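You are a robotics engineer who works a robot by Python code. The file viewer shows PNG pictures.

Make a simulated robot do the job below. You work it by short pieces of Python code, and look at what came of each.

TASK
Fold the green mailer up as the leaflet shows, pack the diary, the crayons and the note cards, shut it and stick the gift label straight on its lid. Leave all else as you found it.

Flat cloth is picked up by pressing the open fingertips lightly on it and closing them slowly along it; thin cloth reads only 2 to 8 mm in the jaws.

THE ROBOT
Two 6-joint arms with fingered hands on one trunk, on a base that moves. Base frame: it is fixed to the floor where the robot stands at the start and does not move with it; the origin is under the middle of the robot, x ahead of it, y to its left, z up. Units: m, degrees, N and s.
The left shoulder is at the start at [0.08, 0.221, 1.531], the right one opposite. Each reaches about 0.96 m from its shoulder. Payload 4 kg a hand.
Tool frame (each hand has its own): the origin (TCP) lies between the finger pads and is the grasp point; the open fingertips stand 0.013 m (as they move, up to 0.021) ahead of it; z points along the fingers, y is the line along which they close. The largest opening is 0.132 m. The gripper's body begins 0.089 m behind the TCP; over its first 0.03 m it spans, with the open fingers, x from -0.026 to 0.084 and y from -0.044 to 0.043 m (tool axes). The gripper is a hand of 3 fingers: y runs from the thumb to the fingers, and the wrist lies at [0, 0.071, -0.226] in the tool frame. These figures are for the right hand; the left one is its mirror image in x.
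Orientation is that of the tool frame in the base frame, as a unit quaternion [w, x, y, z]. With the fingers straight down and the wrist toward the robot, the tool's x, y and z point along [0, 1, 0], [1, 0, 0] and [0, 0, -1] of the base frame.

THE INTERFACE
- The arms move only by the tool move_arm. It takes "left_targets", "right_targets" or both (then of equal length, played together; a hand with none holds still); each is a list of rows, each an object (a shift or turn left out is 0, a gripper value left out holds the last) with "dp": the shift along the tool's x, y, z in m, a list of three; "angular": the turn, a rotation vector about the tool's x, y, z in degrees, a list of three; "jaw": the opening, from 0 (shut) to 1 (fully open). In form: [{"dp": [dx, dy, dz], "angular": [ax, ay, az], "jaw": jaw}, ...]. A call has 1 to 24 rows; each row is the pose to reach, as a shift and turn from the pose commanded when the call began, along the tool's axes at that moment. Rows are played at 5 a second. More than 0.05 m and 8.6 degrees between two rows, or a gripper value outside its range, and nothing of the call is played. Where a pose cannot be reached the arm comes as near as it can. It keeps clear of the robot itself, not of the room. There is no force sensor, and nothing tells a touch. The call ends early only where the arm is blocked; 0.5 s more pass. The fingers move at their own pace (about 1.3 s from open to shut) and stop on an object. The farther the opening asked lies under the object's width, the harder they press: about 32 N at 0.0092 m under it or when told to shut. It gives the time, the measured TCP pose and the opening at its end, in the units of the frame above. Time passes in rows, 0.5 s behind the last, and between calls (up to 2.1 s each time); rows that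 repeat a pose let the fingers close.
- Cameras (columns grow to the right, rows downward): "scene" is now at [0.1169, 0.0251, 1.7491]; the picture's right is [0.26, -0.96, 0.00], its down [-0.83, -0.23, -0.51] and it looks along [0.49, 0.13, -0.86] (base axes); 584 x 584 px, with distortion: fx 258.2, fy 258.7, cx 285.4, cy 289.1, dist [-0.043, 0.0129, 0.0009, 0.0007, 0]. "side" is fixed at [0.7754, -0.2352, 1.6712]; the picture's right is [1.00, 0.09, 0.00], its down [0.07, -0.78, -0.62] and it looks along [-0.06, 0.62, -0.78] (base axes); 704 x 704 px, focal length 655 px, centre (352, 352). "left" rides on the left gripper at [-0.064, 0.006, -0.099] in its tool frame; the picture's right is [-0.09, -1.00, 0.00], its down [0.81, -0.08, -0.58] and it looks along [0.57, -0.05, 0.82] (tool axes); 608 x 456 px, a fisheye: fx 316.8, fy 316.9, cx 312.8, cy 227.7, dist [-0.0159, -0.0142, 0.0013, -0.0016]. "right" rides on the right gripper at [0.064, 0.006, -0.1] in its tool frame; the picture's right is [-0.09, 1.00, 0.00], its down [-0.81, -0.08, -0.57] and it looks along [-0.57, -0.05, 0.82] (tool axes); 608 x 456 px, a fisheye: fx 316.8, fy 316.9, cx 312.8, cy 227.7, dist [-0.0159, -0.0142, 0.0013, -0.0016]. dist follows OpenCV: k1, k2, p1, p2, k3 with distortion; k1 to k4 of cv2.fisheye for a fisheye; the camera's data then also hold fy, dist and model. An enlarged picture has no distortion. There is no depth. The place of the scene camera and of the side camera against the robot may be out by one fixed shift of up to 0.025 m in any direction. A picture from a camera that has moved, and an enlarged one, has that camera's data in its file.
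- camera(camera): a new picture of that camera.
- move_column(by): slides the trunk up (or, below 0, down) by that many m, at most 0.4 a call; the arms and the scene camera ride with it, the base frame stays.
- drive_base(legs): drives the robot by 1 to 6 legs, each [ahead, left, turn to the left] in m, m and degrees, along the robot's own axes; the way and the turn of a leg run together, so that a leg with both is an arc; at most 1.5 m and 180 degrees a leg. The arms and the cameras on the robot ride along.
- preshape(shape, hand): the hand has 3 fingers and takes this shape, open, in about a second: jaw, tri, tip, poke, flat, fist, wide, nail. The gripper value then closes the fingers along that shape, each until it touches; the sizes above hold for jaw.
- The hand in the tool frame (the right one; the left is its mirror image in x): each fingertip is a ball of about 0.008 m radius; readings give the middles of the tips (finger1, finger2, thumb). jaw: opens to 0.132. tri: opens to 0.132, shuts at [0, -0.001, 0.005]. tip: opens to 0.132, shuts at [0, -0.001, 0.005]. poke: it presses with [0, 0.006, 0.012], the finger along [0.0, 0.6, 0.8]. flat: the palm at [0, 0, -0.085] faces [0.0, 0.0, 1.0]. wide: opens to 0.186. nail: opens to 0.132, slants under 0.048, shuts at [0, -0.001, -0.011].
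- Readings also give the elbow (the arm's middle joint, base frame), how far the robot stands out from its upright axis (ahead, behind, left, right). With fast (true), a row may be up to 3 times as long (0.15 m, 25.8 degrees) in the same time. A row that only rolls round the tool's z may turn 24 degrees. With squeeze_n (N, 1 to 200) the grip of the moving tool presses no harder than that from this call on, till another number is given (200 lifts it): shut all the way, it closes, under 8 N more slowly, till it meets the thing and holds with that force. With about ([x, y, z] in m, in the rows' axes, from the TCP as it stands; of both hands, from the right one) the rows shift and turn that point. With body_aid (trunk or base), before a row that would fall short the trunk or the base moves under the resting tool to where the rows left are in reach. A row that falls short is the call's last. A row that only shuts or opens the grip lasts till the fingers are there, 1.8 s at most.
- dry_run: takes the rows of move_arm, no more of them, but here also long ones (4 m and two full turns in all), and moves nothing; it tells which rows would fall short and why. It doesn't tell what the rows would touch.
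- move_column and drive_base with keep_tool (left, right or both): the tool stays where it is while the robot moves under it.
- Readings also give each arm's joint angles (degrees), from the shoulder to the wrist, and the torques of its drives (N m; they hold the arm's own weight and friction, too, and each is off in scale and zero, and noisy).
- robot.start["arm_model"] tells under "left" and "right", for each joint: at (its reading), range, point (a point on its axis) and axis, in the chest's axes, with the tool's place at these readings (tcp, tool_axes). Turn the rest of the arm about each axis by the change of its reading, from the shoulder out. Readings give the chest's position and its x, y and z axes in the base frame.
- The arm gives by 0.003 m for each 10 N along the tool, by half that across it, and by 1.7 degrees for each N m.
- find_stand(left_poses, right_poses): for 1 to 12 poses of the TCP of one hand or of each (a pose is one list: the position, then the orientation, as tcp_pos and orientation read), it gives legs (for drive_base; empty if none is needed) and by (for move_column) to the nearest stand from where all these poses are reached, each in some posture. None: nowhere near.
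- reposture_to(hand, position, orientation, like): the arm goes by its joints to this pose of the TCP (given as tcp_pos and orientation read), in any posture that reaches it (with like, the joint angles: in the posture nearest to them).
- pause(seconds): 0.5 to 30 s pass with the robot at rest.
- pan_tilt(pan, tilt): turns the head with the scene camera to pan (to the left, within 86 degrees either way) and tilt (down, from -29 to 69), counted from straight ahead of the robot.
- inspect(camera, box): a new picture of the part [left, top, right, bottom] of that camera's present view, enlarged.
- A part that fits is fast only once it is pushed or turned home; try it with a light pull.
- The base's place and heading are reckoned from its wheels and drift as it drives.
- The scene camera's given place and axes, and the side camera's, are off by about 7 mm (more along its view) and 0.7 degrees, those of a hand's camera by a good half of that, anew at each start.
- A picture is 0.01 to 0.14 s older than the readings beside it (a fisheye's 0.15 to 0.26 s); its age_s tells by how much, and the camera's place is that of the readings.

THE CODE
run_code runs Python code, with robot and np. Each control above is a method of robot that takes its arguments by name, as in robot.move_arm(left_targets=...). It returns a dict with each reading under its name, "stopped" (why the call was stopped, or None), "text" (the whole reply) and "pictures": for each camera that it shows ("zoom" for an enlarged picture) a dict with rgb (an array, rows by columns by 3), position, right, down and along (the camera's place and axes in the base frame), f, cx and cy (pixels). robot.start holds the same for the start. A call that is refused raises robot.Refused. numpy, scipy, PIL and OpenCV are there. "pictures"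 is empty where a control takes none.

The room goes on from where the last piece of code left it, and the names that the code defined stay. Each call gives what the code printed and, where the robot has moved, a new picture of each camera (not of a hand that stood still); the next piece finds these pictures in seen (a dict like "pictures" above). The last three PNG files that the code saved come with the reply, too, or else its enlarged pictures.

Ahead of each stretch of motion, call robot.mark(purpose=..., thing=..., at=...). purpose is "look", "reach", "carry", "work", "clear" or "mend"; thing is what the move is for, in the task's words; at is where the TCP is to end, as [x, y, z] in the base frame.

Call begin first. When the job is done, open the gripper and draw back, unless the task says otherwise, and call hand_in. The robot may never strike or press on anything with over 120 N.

Request:
begin()

```text
The code runs in /workdir/runs/start0.
time_s: 0.0
left_tcp_pos: [0.381, 0.6791, 0.9713]
left_orientation: [0.0, 0.707, 0.707, -0.001]
left_opening: 0.132
left_shape: jaw
left_fingertips: [[-0.0127, 0.0744, 0.0054], [0.012, 0.0735, 0.0052], [-0.0006, -0.0745, 0.0038]]
left_joint angles: [51.2, 34.8, 0.0, 54.1, -32.8, -112.8, -57.6]
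left_joint torques: [1.63, 18.19, 0.73, 9.07, -0.2, -0.43, 0.02]
left_elbow: [0.2349, 0.4119, 1.2438]
right_tcp_pos: [0.6367, -0.0645, 0.9861]
right_orientation: [0.0, 0.707, 0.707, -0.003]
right_opening: 0.1318
right_shape: jaw
right_fingertips: [[0.0114, 0.0739, 0.0053], [-0.012, 0.0741, 0.0053], [0.0002, -0.0741, 0.0035]]
right_joint angles: [-13.9, 51.5, 0.0, 25.6, 9.9, -115.8, 15.0]
right_joint torques: [-0.9, 23.09, -0.73, 7.34, -0.13, -0.43, -0.07]
right_elbow: [0.3883, -0.1445, 1.3265]
trunk travel left (down, up): [-0.783, 0.057]
robot x, y, heading: [0.0011, 0.0002, -0.1]
stands out: [0.769, 0.29, 0.734, 0.305]
chest position: [0.0046, 0.002, 1.5311]
chest axes: [[1.0, 0.0, -0.0031], [0.0, 1.0, -0.0017], [0.0031, 0.0017, 1.0]]
head pan, tilt: [15.2, 59.3]
at 0 s; pictures: scene, right, left, side
```

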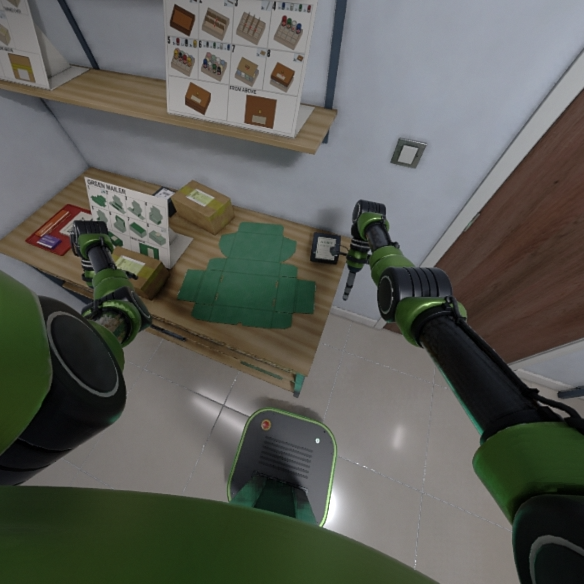

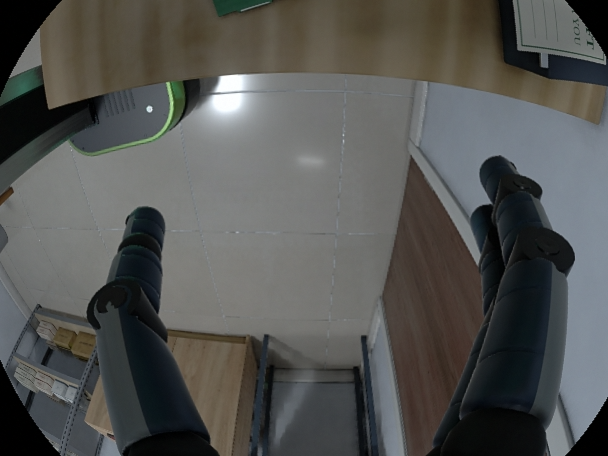

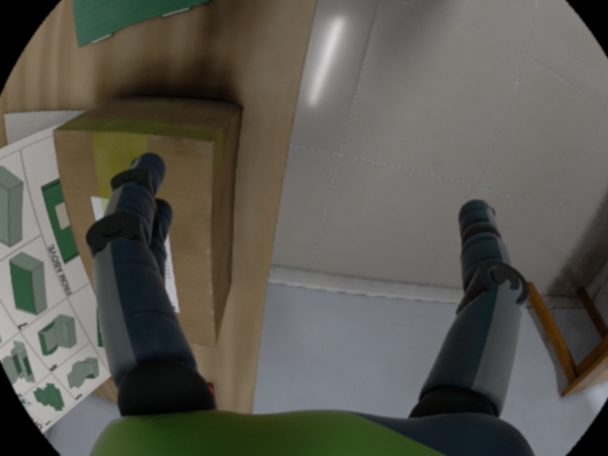

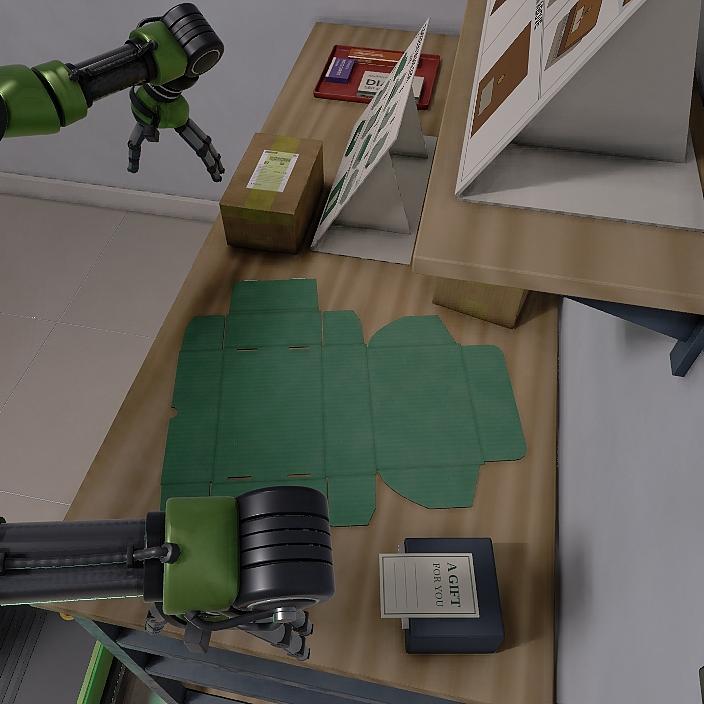

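```python
from PIL import Image
import cv2, json
S=robot.start
print(S.keys())
for k,v in S['pictures'].items():
    print(k,{a:(b if a!='rgb' else b.shape) for a,b in v.items()})
print(S['arm_model'])
def save(p,name):
    Image.fromarray(p['rgb']).save(name)
r=robot.inspect(camera='scene',box=[75,170,185,280]); save(r['pictures']['zoom'],'z1.png'); print({a:(b if a!='rgb' else b.shape) for a,b in r['pictures']['zoom'].items()})
r=robot.inspect(camera='scene',box=[160,190,350,380]); save(r['pictures']['zoom'],'z2.png')
r=robot.inspect(camera='side',box=[300,10,460,170]); save(r['pictures']['zoom'],'z3.png')
```

```text
dict_keys(['stopped', 'text', 'time_s', 'left_tcp_pos', 'left_orientation', 'left_opening', 'left_shape', 'left_fingertips', 'left_joint angles', 'left_joint torques', 'left_elbow', 'right_tcp_pos', 'right_orientation', 'right_opening', 'right_shape', 'right_fingertips', 'right_joint angles', 'right_joint torques', 'right_elbow', 'trunk travel left (down, up)', 'robot x, y, heading', 'stands out', 'chest position', 'chest axes', 'head pan, tilt', 'pictures', 'arm_model'])
scene {'position': array([0.1169, 0.0251, 1.7491]), 'right': array([ 2.622e-01, -9.650e-01,  8.000e-04]), 'down': array([-0.8313, -0.2263, -0.5077]), 'along': array([ 0.4901,  0.1324, -0.8615]), 'f': 258.2, 'cx': 285.4, 'cy': 289.1, 'fy': 258.7, 'dist': array([-0.043 ,  0.0129,  0.0009,  0.0007,  0.    ]), 'model': 'radial', 'age_s': 0.043, 'rgb': (584, 584, 3)}
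right {'position': array([ 6.422e-01, -2.000e-04,  1.086e+00]), 'right': array([ 0.9958, -0.092 , -0.0018]), 'down': array([-0.0742, -0.8144,  0.5755]), 'along': array([-0.0544, -0.5729, -0.8178]), 'f': 316.8, 'cx': 312.8, 'cy': 227.7, 'fy': 316.9, 'dist': array([-0.0159, -0.0142,  0.0013, -0.0016]), 'model': 'fisheye', 'age_s': 0.194, 'rgb': (456, 608, 3)}
left {'position': array([0.3876, 0.6155, 1.0727]), 'right': array([-9.955e-01, -9.480e-02,  8.000e-04]), 'down': array([-0.0773,  0.8154,  0.5737]), 'along': array([-0.055 ,  0.5711, -0.819 ]), 'f': 316.8, 'cx': 312.8, 'cy': 227.7, 'fy': 316.9, 'dist': array([-0.0159, -0.0142,  0.0013, -0.0016]), 'model': 'fisheye', 'age_s': 0.243, 'rgb': (456, 608, 3)}
side {'position': array([ 0.7754, -0.2352,  1.6712]), 'right': array([0.9959, 0.091 , 0.    ]), 'down': array([ 0.0711, -0.7781, -0.6241]), 'along': array([-0.0568,  0.6215, -0.7813]), 'f': 655.0, 'cx': 352.0, 'cy': 352.0, 'age_s': 0.023, 'rgb': (704, 704, 3)}
{'left': {'at': [51.18, 34.78, 0.0, 54.12, -32.76, -112.77, -57.59], 'range': [[-107.0, 107.0], [-66.0, 124.0], [0.0, 0.0], [2.0, 147.0], [-164.0, 164.0], [-115.0, 115.0], [-172.0, 172.0]], 'point': [[0.0749, 0.2181, 0.1044], [0.0752, 0.2182, 0.0007], [0.1157, 0.2684, -0.0914], [0.2298, 0.4097, -0.2848], [0.298, 0.4944, -0.3245], [0.4438, 0.6756, -0.3282], [0.3991, 0.6757, -0.3821]], 'axis': [[-0.0031, -0.0017, 1.0], [0.7791, -0.6269, 0.0014], [0.0, 0.0, 0.0], [0.7791, -0.6269, 0.0014], [-0.6268, -0.779, 0.0159], [0.6503, -0.5343, -0.54], [0.6383, -0.0011, 0.7698]], 'slides': [False, False, False, False, False, False, False], 'tcp': [0.3744, 0.676, -0.5542], 'tool_axes': [[-0.0008, 1.0, 0.0021], [1.0, 0.0008, 0.0059], [0.0059, 0.0021, -1.0]]}, 'right': {'at': [-13.87, 51.52, 0.0, 25.55, 9.86, -115.81, 15.03], 'range':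 [[-107.0, 107.0], [-66.0, 124.0], [0.0, 0.0], [2.0, 147.0], [-164.0, 164.0], [-115.0, 115.0], [-172.0, 172.0]], 'point': [[0.0749, -0.2236, 0.1036], [0.0752, -0.2234, 0.0], [0.1609, -0.2022, -0.0697], [0.3838, -0.1471, -0.2025], [0.4793, -0.1234, -0.2637], [0.6995, -0.069, -0.3149], [0.6548, -0.0689, -0.3687]], 'axis': [[0.0031, 0.0017, -1.0], [0.2396, -0.9709, -0.0009], [0.0, 0.0, 0.0], [0.2396, -0.9709, -0.0009], [0.9469, 0.234, -0.2204], [0.1994, -0.9654, -0.1679], [-0.6392, 0.0017, -0.7691]], 'slides': [False, False, False, False, False, False, False], 'tcp': [0.6299, -0.0685, -0.5409], 'tool_axes': [[0.0, 1.0, 0.0023], [1.0, 0.0, 0.0047], [0.0047, 0.0023, -1.0]]}}
{'position': array([0.1169, 0.0251, 1.7491]), 'right': array([ 2.622e-01, -9.650e-01,  8.000e-04]), 'down': array([-0.8313, -0.2263, -0.5077]), 'along': array([ 0.4901,  0.1324, -0.8615]), 'f': 1298.8, 'cx': 1092.8, 'cy': 624.3, 'age_s': 0.043, 'rgb': (584, 584, 3)}
at 0 s; pictures: z1.png, z2.png, z3.png
```

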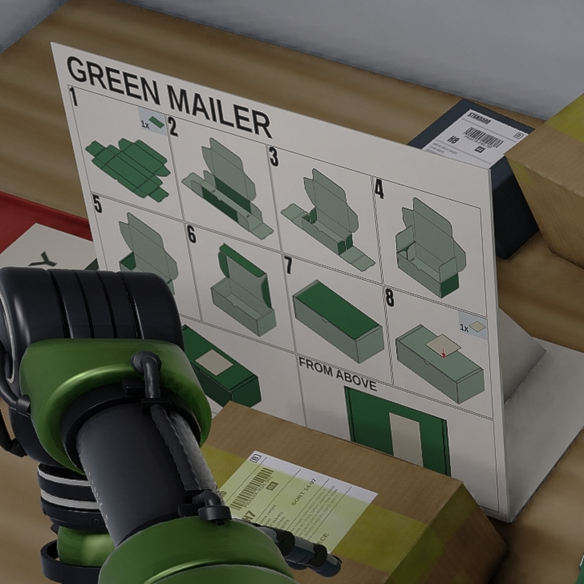

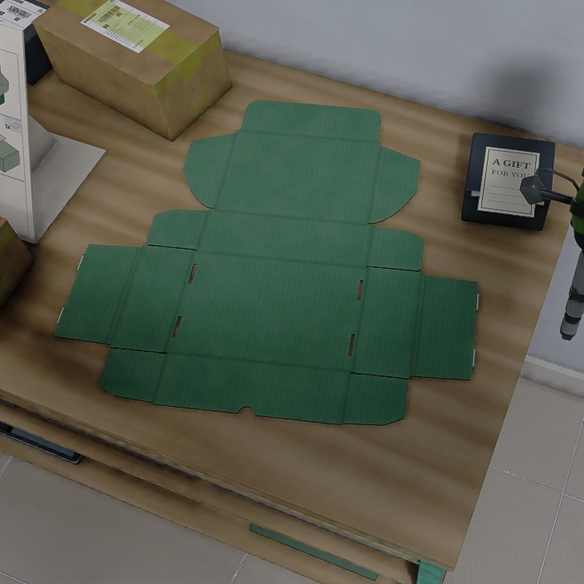

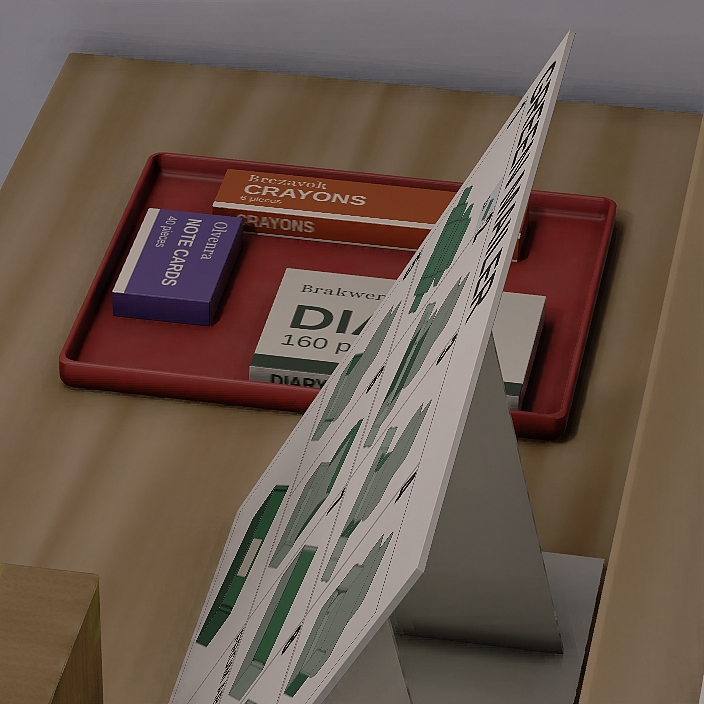

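```python
r=robot.inspect(camera='scene',box=[88,183,133,228]); save(r['pictures']['zoom'],'z1.png')
r=robot.inspect(camera='scene',box=[124,190,172,238]); save(r['pictures']['zoom'],'z2.png')
r=robot.inspect(camera='scene',box=[120,218,172,270]); save(r['pictures']['zoom'],'z3.png')
```

```text
at 0 s; pictures: z1.png, z2.png, z3.png
```

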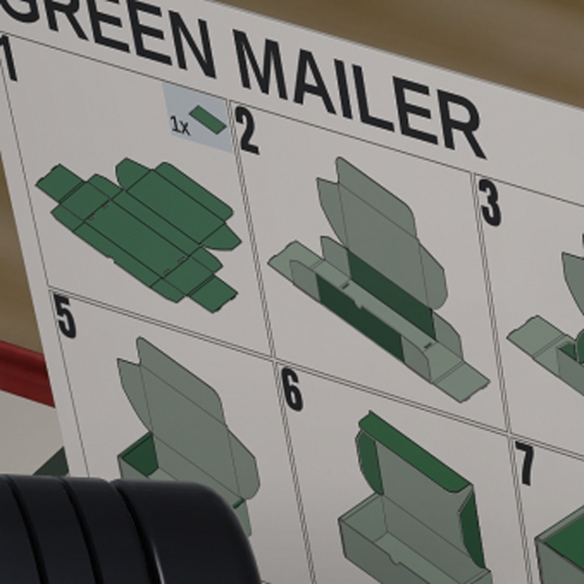

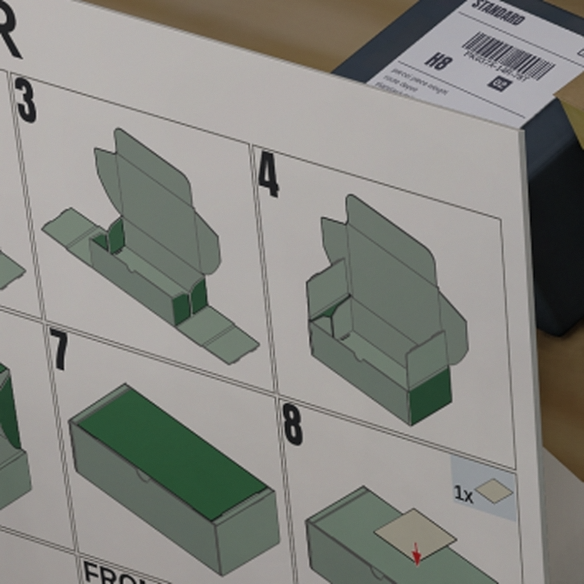

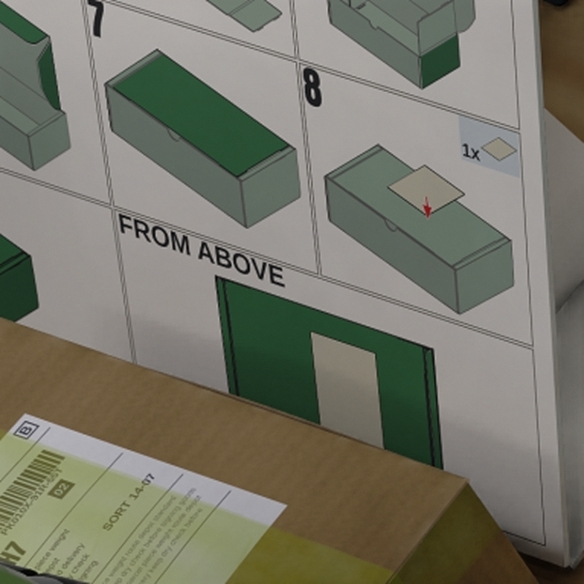

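```python
r=robot.inspect(camera='left',box=[0,130,200,440]); save(r['pictures']['zoom'],'z1.png')
r=robot.inspect(camera='side',box=[150,210,540,600]); save(r['pictures']['zoom'],'z2.png')
r=robot.inspect(camera='side',box=[360,510,520,670]); save(r['pictures']['zoom'],'z3.png')
```

```text
at 0 s; pictures: z1.png, z2.png, z3.png
```

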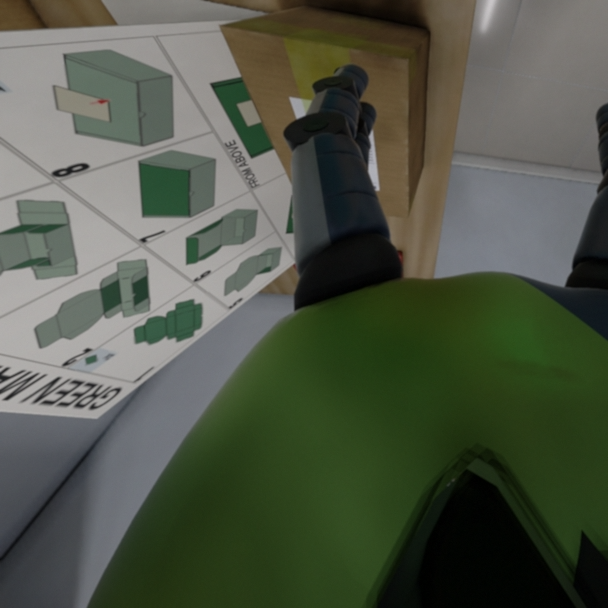

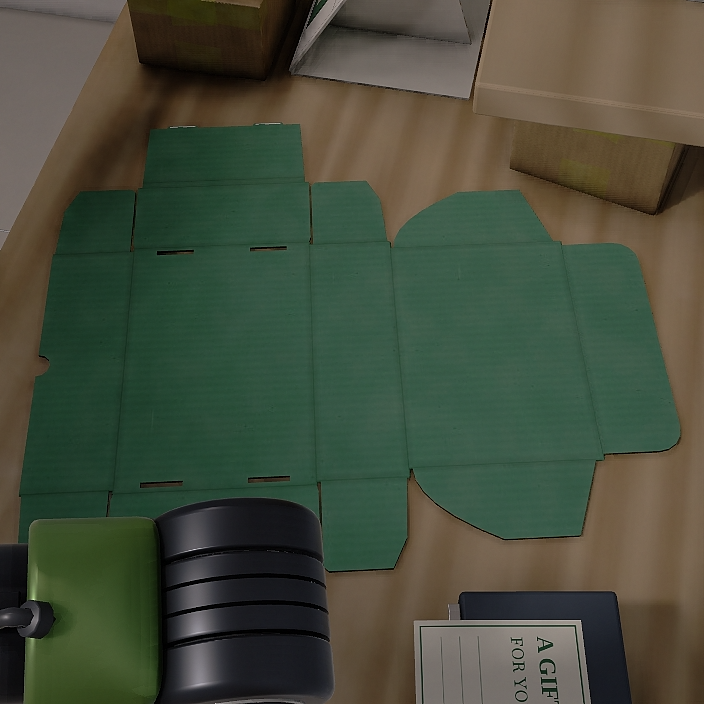

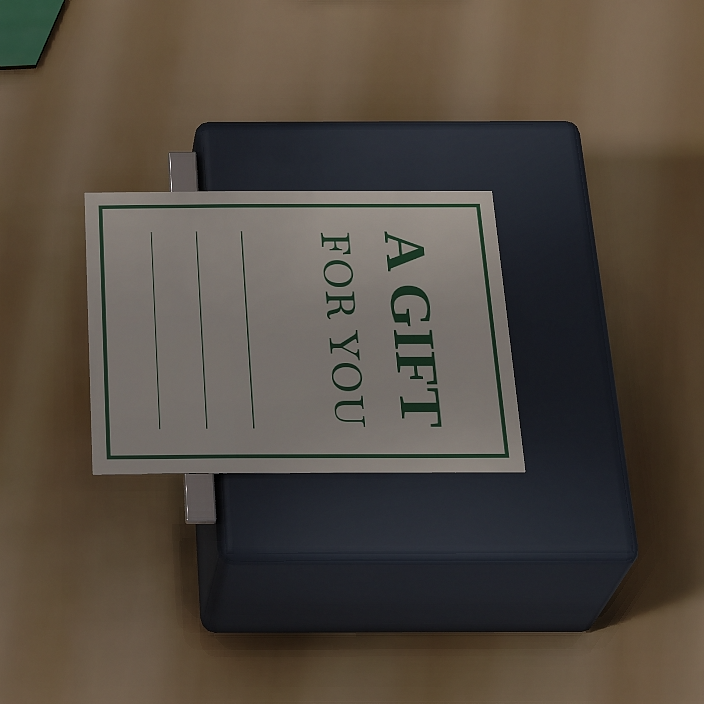

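```python
from scipy.spatial.transform import Rotation as Rot
def camR(p): return np.array([p['right'],p['down'],p['along']]).T
def ray(p,u,v):
    f=p['f']; fy=p.get('fy',f)
    K=np.array([[f,0,p['cx']],[0,fy,p['cy']],[0,0,1.]])
    pt=np.array([[[u,v]]],float)
    if p.get('model')=='fisheye':
        x=cv2.fisheye.undistortPoints(pt,K,np.array(p['dist']))[0,0]
    elif p.get('model')=='radial':
        x=cv2.undistortPoints(pt,K,np.array(p['dist']))[0,0]
    else: x=np.array([(u-p['cx'])/f,(v-p['cy'])/fy])
    d=camR(p)@np.array([x[0],x[1],1]); return np.array(p['position']),d/np.linalg.norm(d)
def proj(p,P):
    P=np.atleast_2d(P).astype(float)
    X=(P-p['position'])@camR(p)
    f=p['f']; fy=p.get('fy',f)
    K=np.array([[f,0,p['cx']],[0,fy,p['cy']],[0,0,1.]])
    if p.get('model')=='fisheye':
        r=np.hypot(X[:,0],X[:,1]); th=np.arctan2(r,X[:,2]); k=p['dist']
        td=th*(1+k[0]*th**2+k[1]*th**4+k[2]*th**6+k[3]*th**8)
        s=td/np.maximum(r,1e-9)
        return np.c_[f*X[:,0]*s+p['cx'],fy*X[:,1]*s+p['cy']]
    if p.get('model')=='radial':
        return cv2.projectPoints(X.reshape(-1,1,3),np.zeros(3),np.zeros(3),K,np.array(p['dist']))[0].reshape(-1,2)
    return np.c_[f*X[:,0]/X[:,2]+p['cx'],fy*X[:,1]/X[:,2]+p['cy']]
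def onz(p,u,v,z):
    o,d=ray(p,u,v); return o+d*(z-o[2])/d[2]
def tri(*obs):
    A=np.zeros((3,3));b=np.zeros(3);R=[]
    for p,u,v in obs:
        o,d=ray(p,u,v);M=np.eye(3)-np.outer(d,d);A+=M;b+=M@o;R.append((o,M))
    X=np.linalg.solve(A,b); return X,[round(float(np.linalg.norm(M@(X-o))),4) for o,M in R]
def zoom(cam,box,name=None):
    p=robot.inspect(camera=cam,box=[int(b) for b in box])['pictures']['zoom']
    if name: save(p,name)
    return p
zs=zoom('scene',[160,190,350,380]); zd=zoom('side',[150,210,540,600])
pairs={'slot_LB':((193,273),(268,248)),'slot_LF':((177,326),(175,252)),'slot_RB':((360,290),(269,479)),'slot_RF':((352,344),(161,484)),
'notch':((247,408),(49,365)),'Ltab_b':((90,244),(300,124)),'Ltab_f':((55,336),(150,129)),'lidL':((239,131),(562,242)),'lidR':((381,142),(604,459)),'hingeL':((213,210),(391,245)),'hingeR':((370,224),(411,471))}
for k,(a,b) in pairs.items():
    print(k,tri((zs,*a),(zd,*b)))
```

```text
slot_LB (array([0.62376178, 0.44420216, 0.82038938]), [0.0008, 0.0008])
slot_LF (array([0.53867777, 0.43251961, 0.8195938 ]), [0.001, 0.001])
slot_RB (array([0.65846504, 0.20865643, 0.8203379 ]), [0.0012, 0.0012])
slot_RF (array([0.5735249 , 0.19527042, 0.82201811]), [0.0009, 0.0009])
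notch (array([0.45286897, 0.30120865, 0.81541617]), [0.0, 0.0])
Ltab_b (array([0.63261219, 0.60853453, 0.81834459]), [0.0002, 0.0002])
Ltab_f (array([0.48249229, 0.58706827, 0.81829807]), [0.0003, 0.0003])
lidL (array([0.89545907, 0.47851458, 0.81704646]), [0.0004, 0.0004])
lidR (array([0.92653825, 0.25144107, 0.82214013]), [0.0023, 0.0023])
hingeL (array([0.73678543, 0.45951642, 0.8182364 ]), [0.0005, 0.0005])
hingeR (array([0.77127958, 0.22611463, 0.82051525]), [0.0012, 0.0012])
at 0 s; pictures: 011_zoom.png, 012_zoom.png
```

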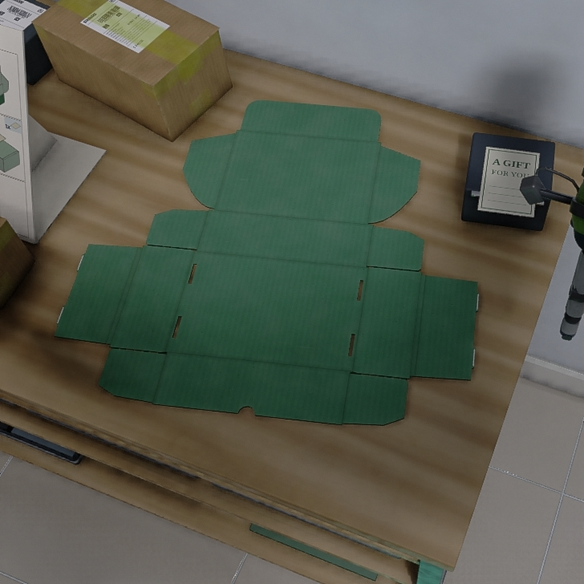

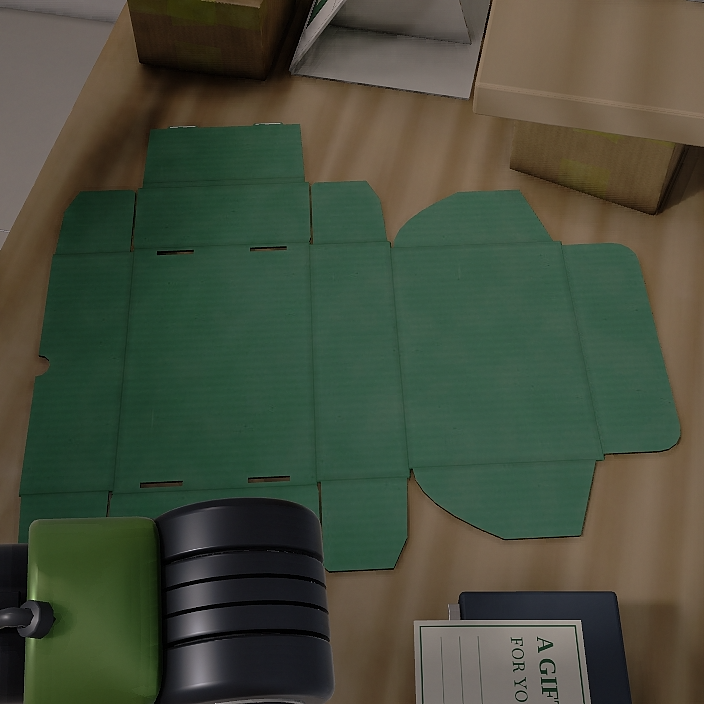

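```python
def ortho(p,x0,x1,y0,y1,z,res=0.001,grid=0.05,name=None,T=None):
    xs=np.arange(x1,x0,-res); ys=np.arange(y1,y0,-res)
    X,Y=np.meshgrid(xs,ys,indexing='ij')
    P=np.c_[X.ravel(),Y.ravel(),np.full(X.size,z)]
    if T is not None: P=T(P)
    uv=proj(p,P).astype(np.float32)
    im=cv2.remap(p['rgb'],uv[:,0].reshape(X.shape),uv[:,1].reshape(X.shape),cv2.INTER_CUBIC)
    im=np.clip(im.astype(float)*1.4,0,255).astype(np.uint8).copy()
    if grid:
        for x in np.arange(np.ceil(x0/grid)*grid,x1,grid):
            r=int(round((x1-x)/res)); im[r:r+1,::4]=(255,255,0); cv2.putText(im,'%.2f'%x,(0,r-2),0,0.4,(255,255,255),1)
        for y in np.arange(np.ceil(y0/grid)*grid,y1,grid):
            c=int(round((y1-y)/res)); im[::4,c:c+1]=(255,255,0); cv2.putText(im,'%.2f'%y,(c+2,12),0,0.4,(255,255,255),1)
    if name: Image.fromarray(im).save(name)
    return im
zw=zoom('scene',[0,130,360,420])
ortho(zw,0.25,1.15,-0.1,1.4,0.82,res=0.0012,grid=0.1,name='z1.png')
ortho(S['pictures']['side'],0.25,1.15,-0.1,1.4,0.82,res=0.0012,grid=0.1,name='z2.png')
ortho(zs,0.4,1.05,-0.05,0.7,0.82,res=0.0007,name='z3.png');
```

```text
at 0 s; pictures: z1.png, z2.png, z3.png
```

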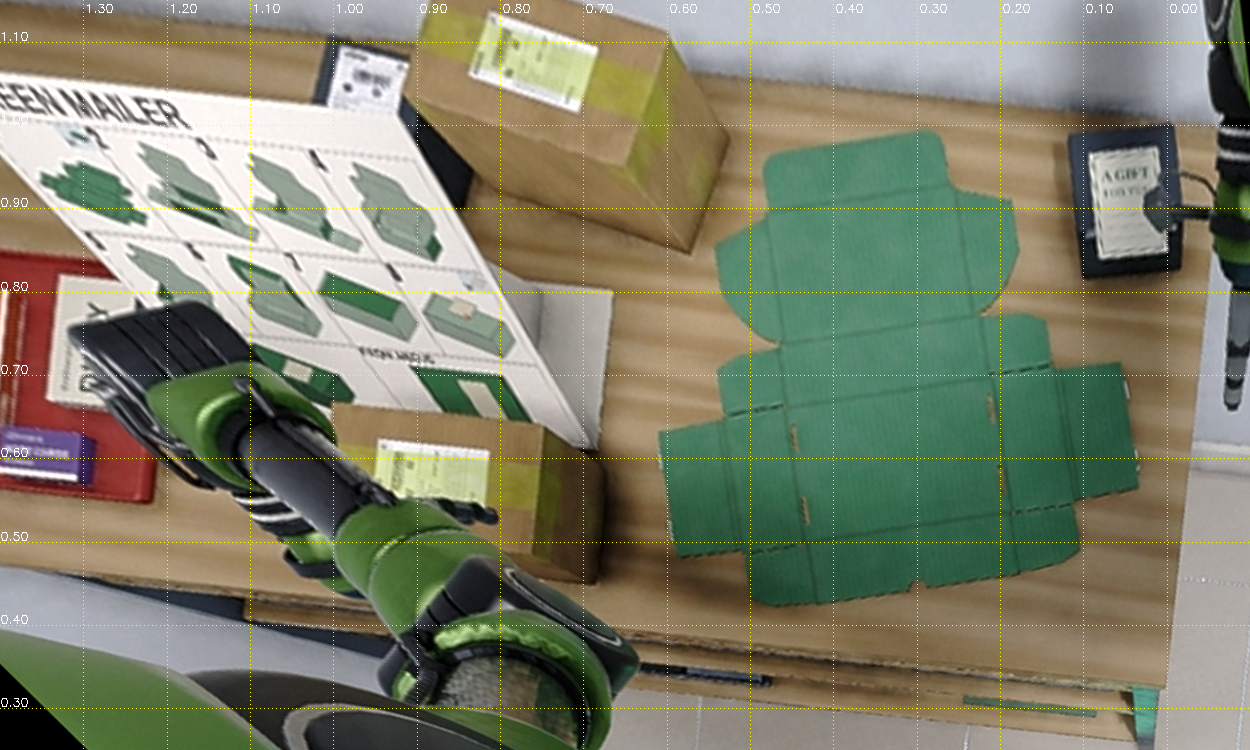

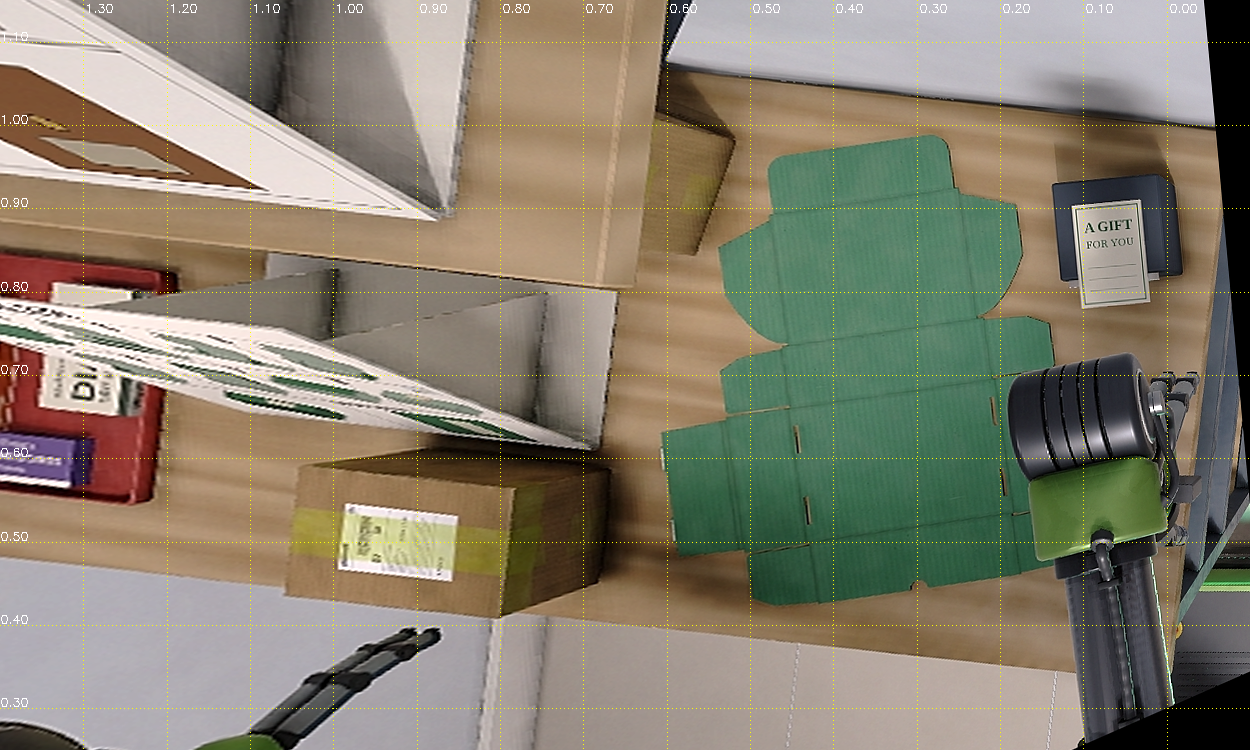

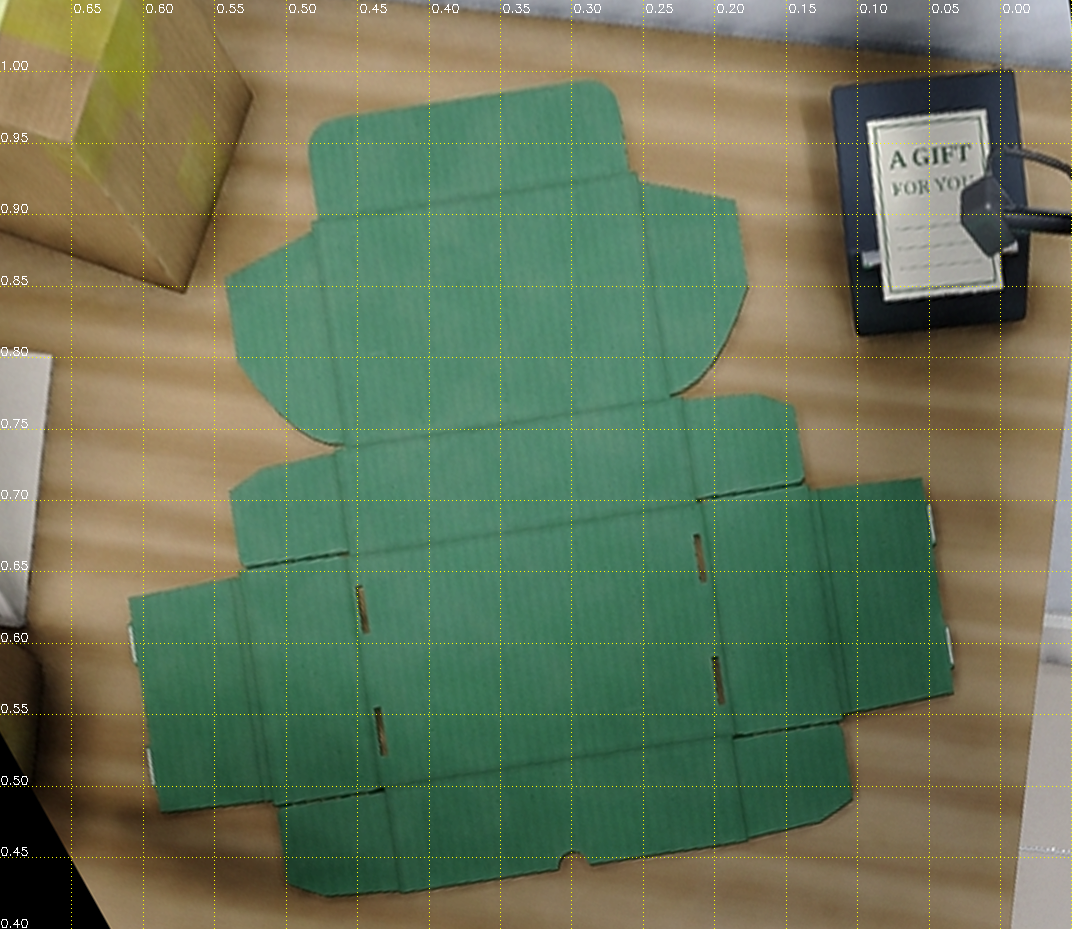

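```python
zoom('side',[215,260,335,380],'z1.png')
zoom('side',[300,430,420,550],'z2.png')
zoom('side',[420,400,540,520],'z3.png');
```

```text
at 0 s; pictures: z1.png, z2.png, z3.png
```

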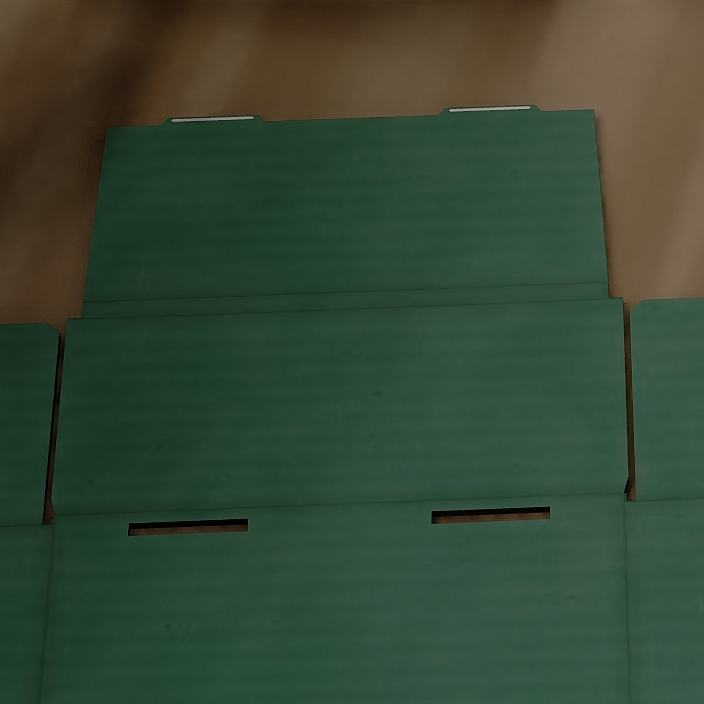

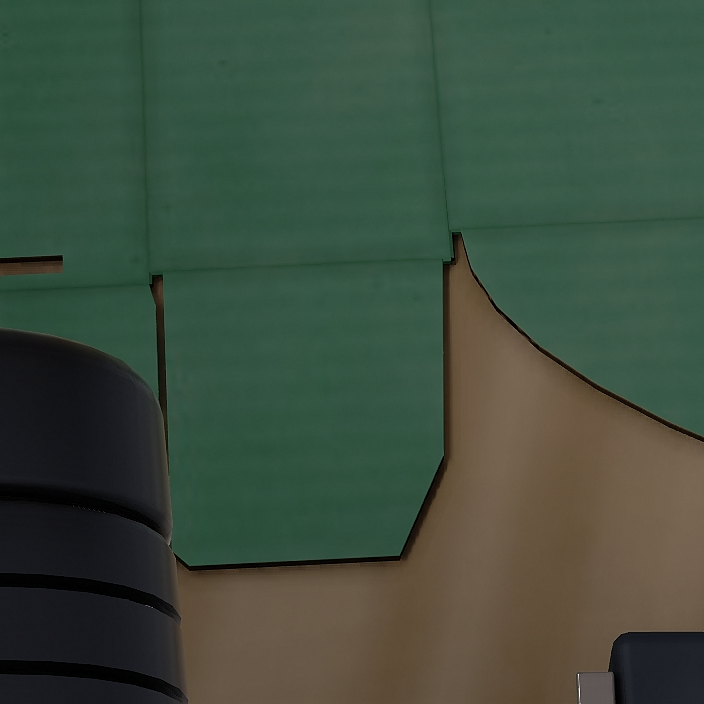

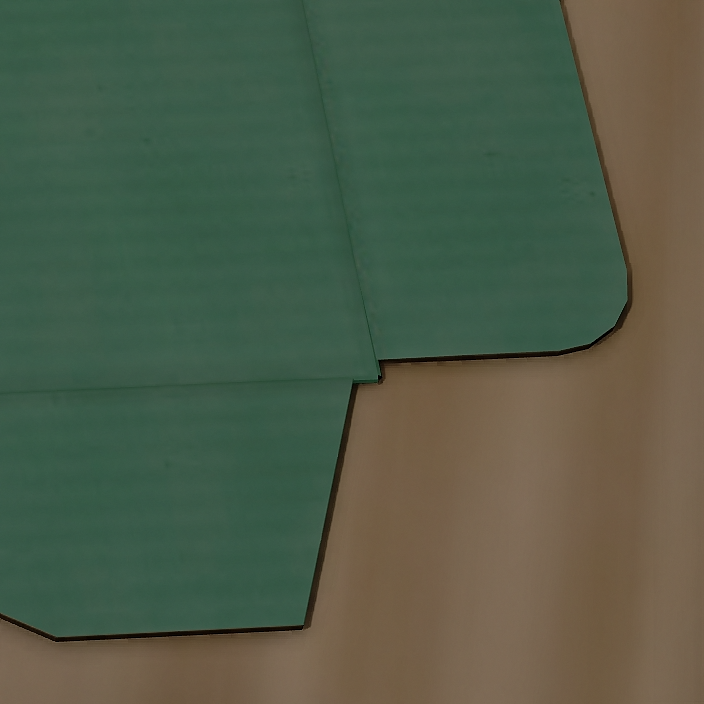

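```python
zoom('scene',[260,270,325,335],'z1.png')
zoom('scene',[172,255,242,325],'z2.png')
zoom('right',[190,0,300,110],'z3.png');
```

```text
at 0 s; pictures: z1.png, z2.png, z3.png
```

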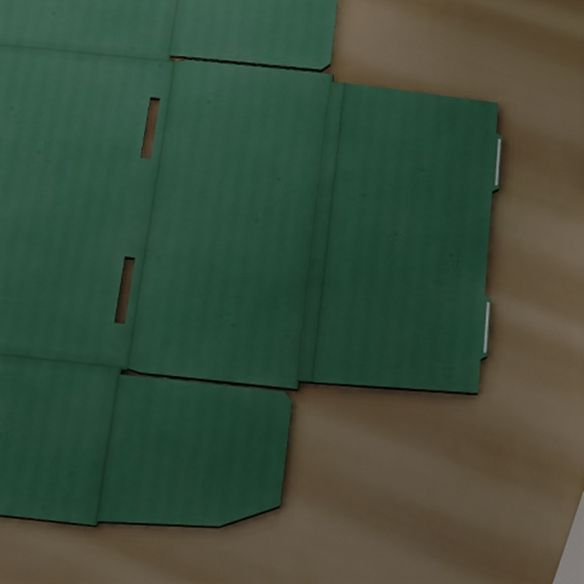

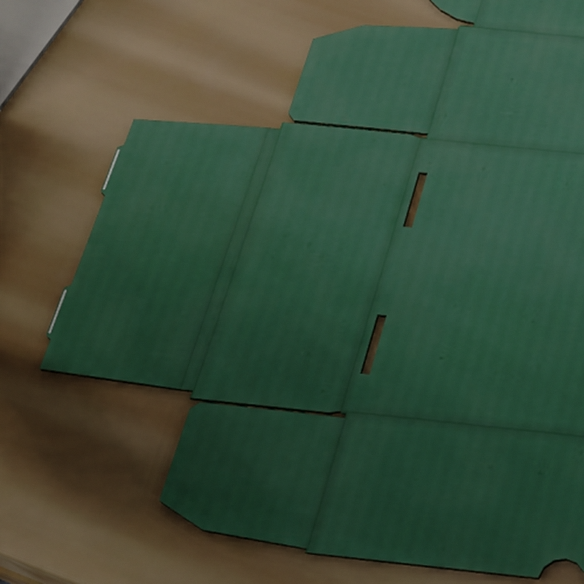

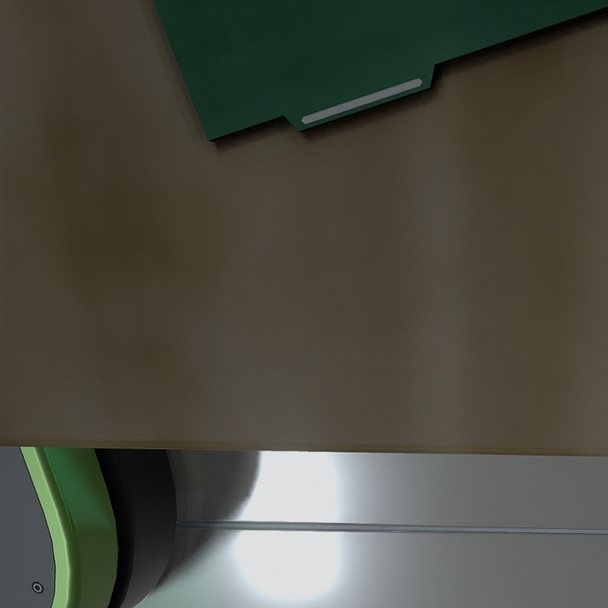

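```python
def tiles(cam,box,n):
    l,t,r,b=box; out=[]
    w=(r-l)/n[0]; h=(b-t)/n[1]
    for i in range(n[0]):
        for j in range(n[1]):
            out.append(zoom(cam,[l+i*w-4,t+j*h-4,l+(i+1)*w+4,t+(j+1)*h+4]))
    return out
def mosaic(ps,x0,x1,y0,y1,z,res,T=None,grid=0.02,name=None,gain=1.6):
    xs=np.arange(x1,x0,-res); ys=np.arange(y1,y0,-res)
    X,Y=np.meshgrid(xs,ys,indexing='ij')
    P=np.c_[X.ravel(),Y.ravel(),np.full(X.size,z)]
    if T is not None: P=T(P)
    im=np.zeros(X.shape+(3,),np.uint8)
    for p in ps:
        uv=proj(p,P).astype(np.float32); U=uv[:,0].reshape(X.shape);V=uv[:,1].reshape(X.shape)
        t=cv2.remap(p['rgb'],U,V,cv2.INTER_CUBIC); h,w=p['rgb'].shape[:2]
        m=(U>2)&(V>2)&(U<w-3)&(V<h-3); im[m]=t[m]
    im=np.clip(im.astype(float)*gain,0,255).astype(np.uint8).copy()
    if grid:
        for x in np.arange(np.ceil(x0/grid)*grid,x1,grid):
            r=int(round((x1-x)/res)); im[r:r+1,::6]=(255,255,0); cv2.putText(im,'%d'%round(x*1000),(0,r-2),0,0.4,(255,255,255),1)
        for y in np.arange(np.ceil(y0/grid)*grid,y1,grid):
            c=int(round((y1-y)/res)); im[::6,c:c+1]=(255,255,0); cv2.putText(im,'%d'%round(y*1000),(c+2,12),0,0.4,(255,255,255),1)
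    if name: Image.fromarray(im).save(name)
    return im
def frame(cx,cy,a):
    R=Rot.from_euler('z',a,degrees=True).as_matrix()
    return lambda P: np.asarray(P)@R.T+np.array([cx,cy,0])
T_side=tiles('side',[150,260,540,560],(4,3))
T_scene=tiles('scene',[170,210,326,340],(3,3))
Tb=frame(0.599,0.3205,8.3)
mosaic(T_side,-0.18,0.40,-0.30,0.31,0.8195,0.0005,T=Tb,name='z1.png')
mosaic(T_scene,-0.18,0.40,-0.30,0.31,0.8195,0.0005,T=Tb,name='z2.png');
```

```text
at 0 s; pictures: z1.png, z2.png
```

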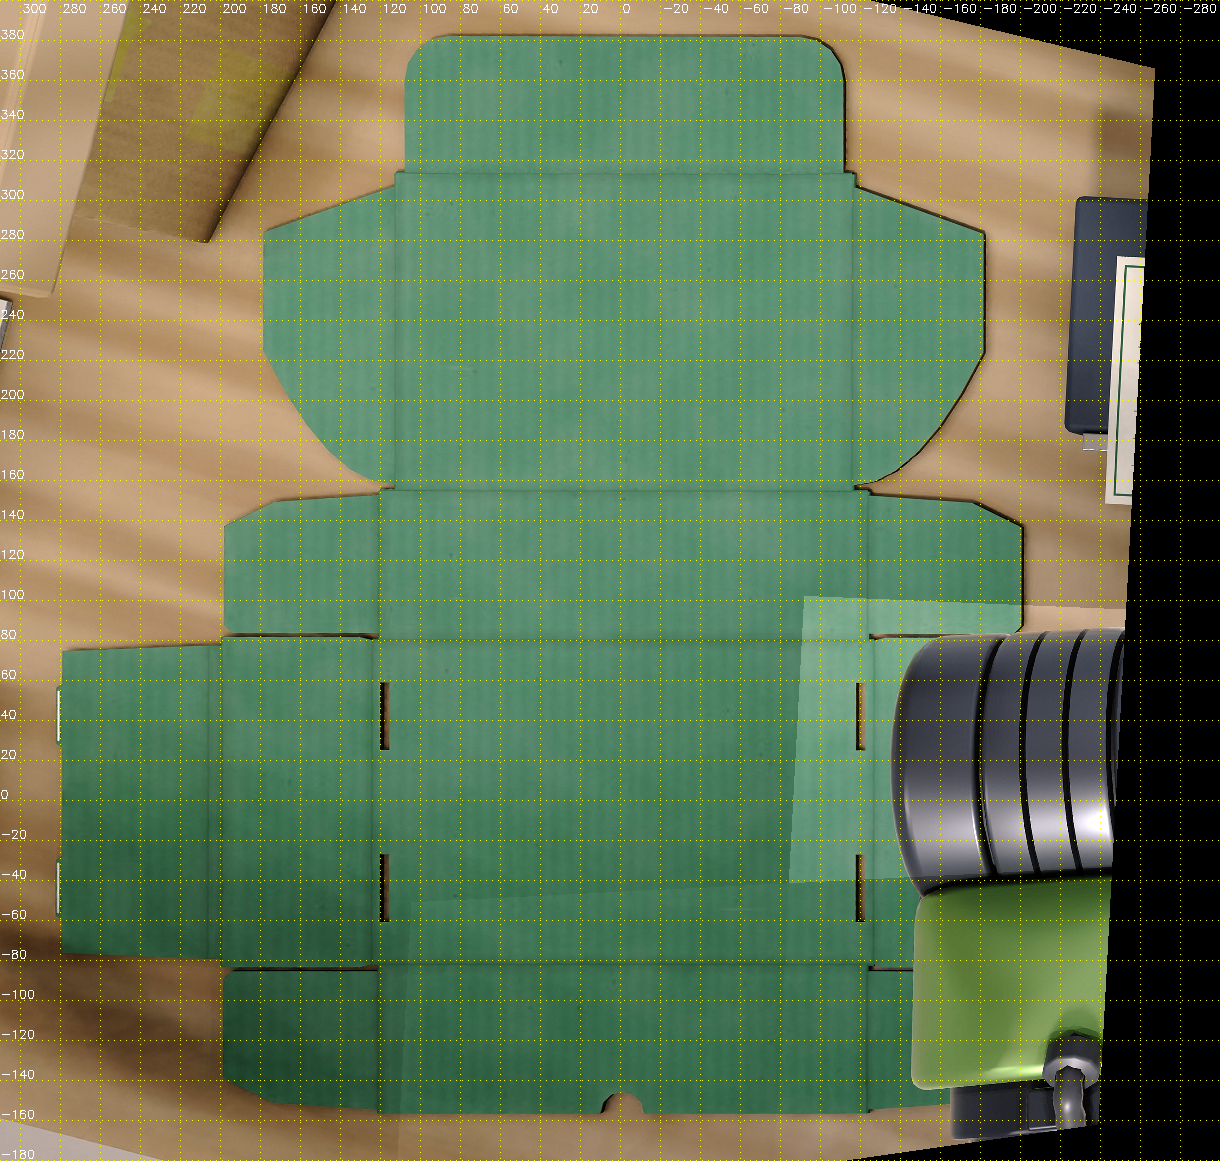

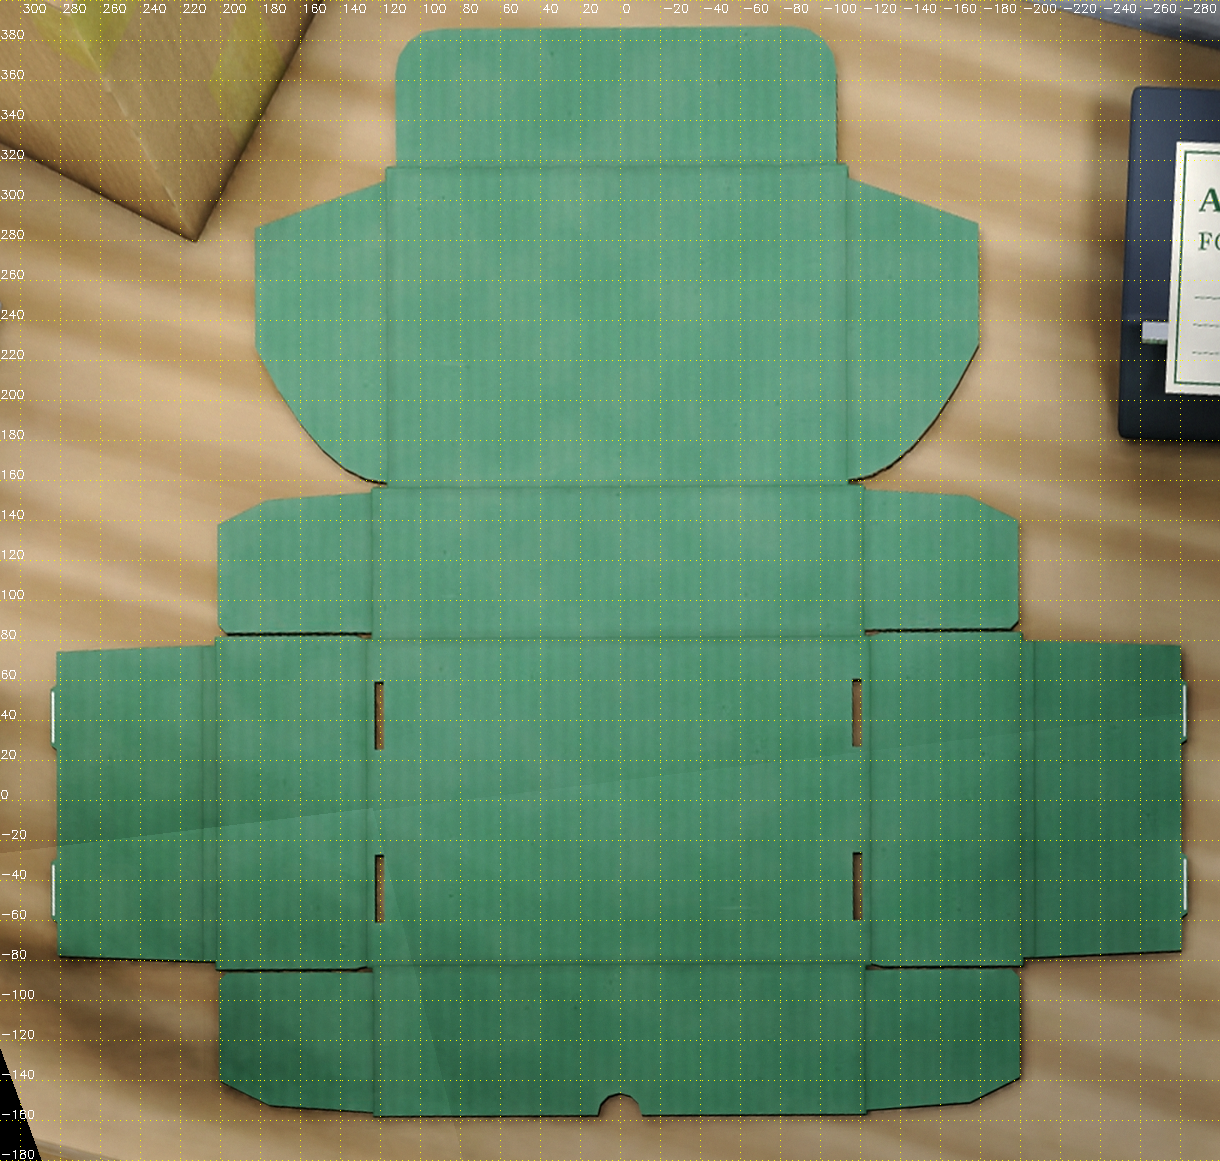

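```python
zl=zoom('side',[110,70,230,190],'z1.png')
zr=zoom('side',[140,520,320,700],'z2.png')
zoom('right',[430,130,600,300],'z3.png');
def qR(q): return Rot.from_quat([q[1],q[2],q[3],q[0]]).as_matrix()
def tips(s,h): return np.array(s[h+'_tcp_pos'])+np.array(s[h+'_fingertips'])@qR(s[h+'_orientation']).T
print(tips(S,'left'),proj(zl,tips(S,'left')))
print(tips(S,'right'),proj(zr,tips(S,'right')))
```

```text
[[0.4553923  0.6663923  0.96581274]
 [0.45449256 0.69109256 0.96597908]
 [0.3064947  0.6784947  0.96760623]] [[614.70179339 688.16946223]
 [629.97652454 635.99050882]
 [130.66504944 629.54310177]]
[[ 0.71057674 -0.05312326  0.98043815]
 [ 0.71077695 -0.07652305  0.98053659]
 [ 0.56258581 -0.06431419  0.98291364]] [[641.94881814 454.27435052]
 [629.97821144 552.08270099]
 [ 62.31728862 441.9749844 ]]
at 0 s; pictures: z1.png, z2.png, z3.png
```

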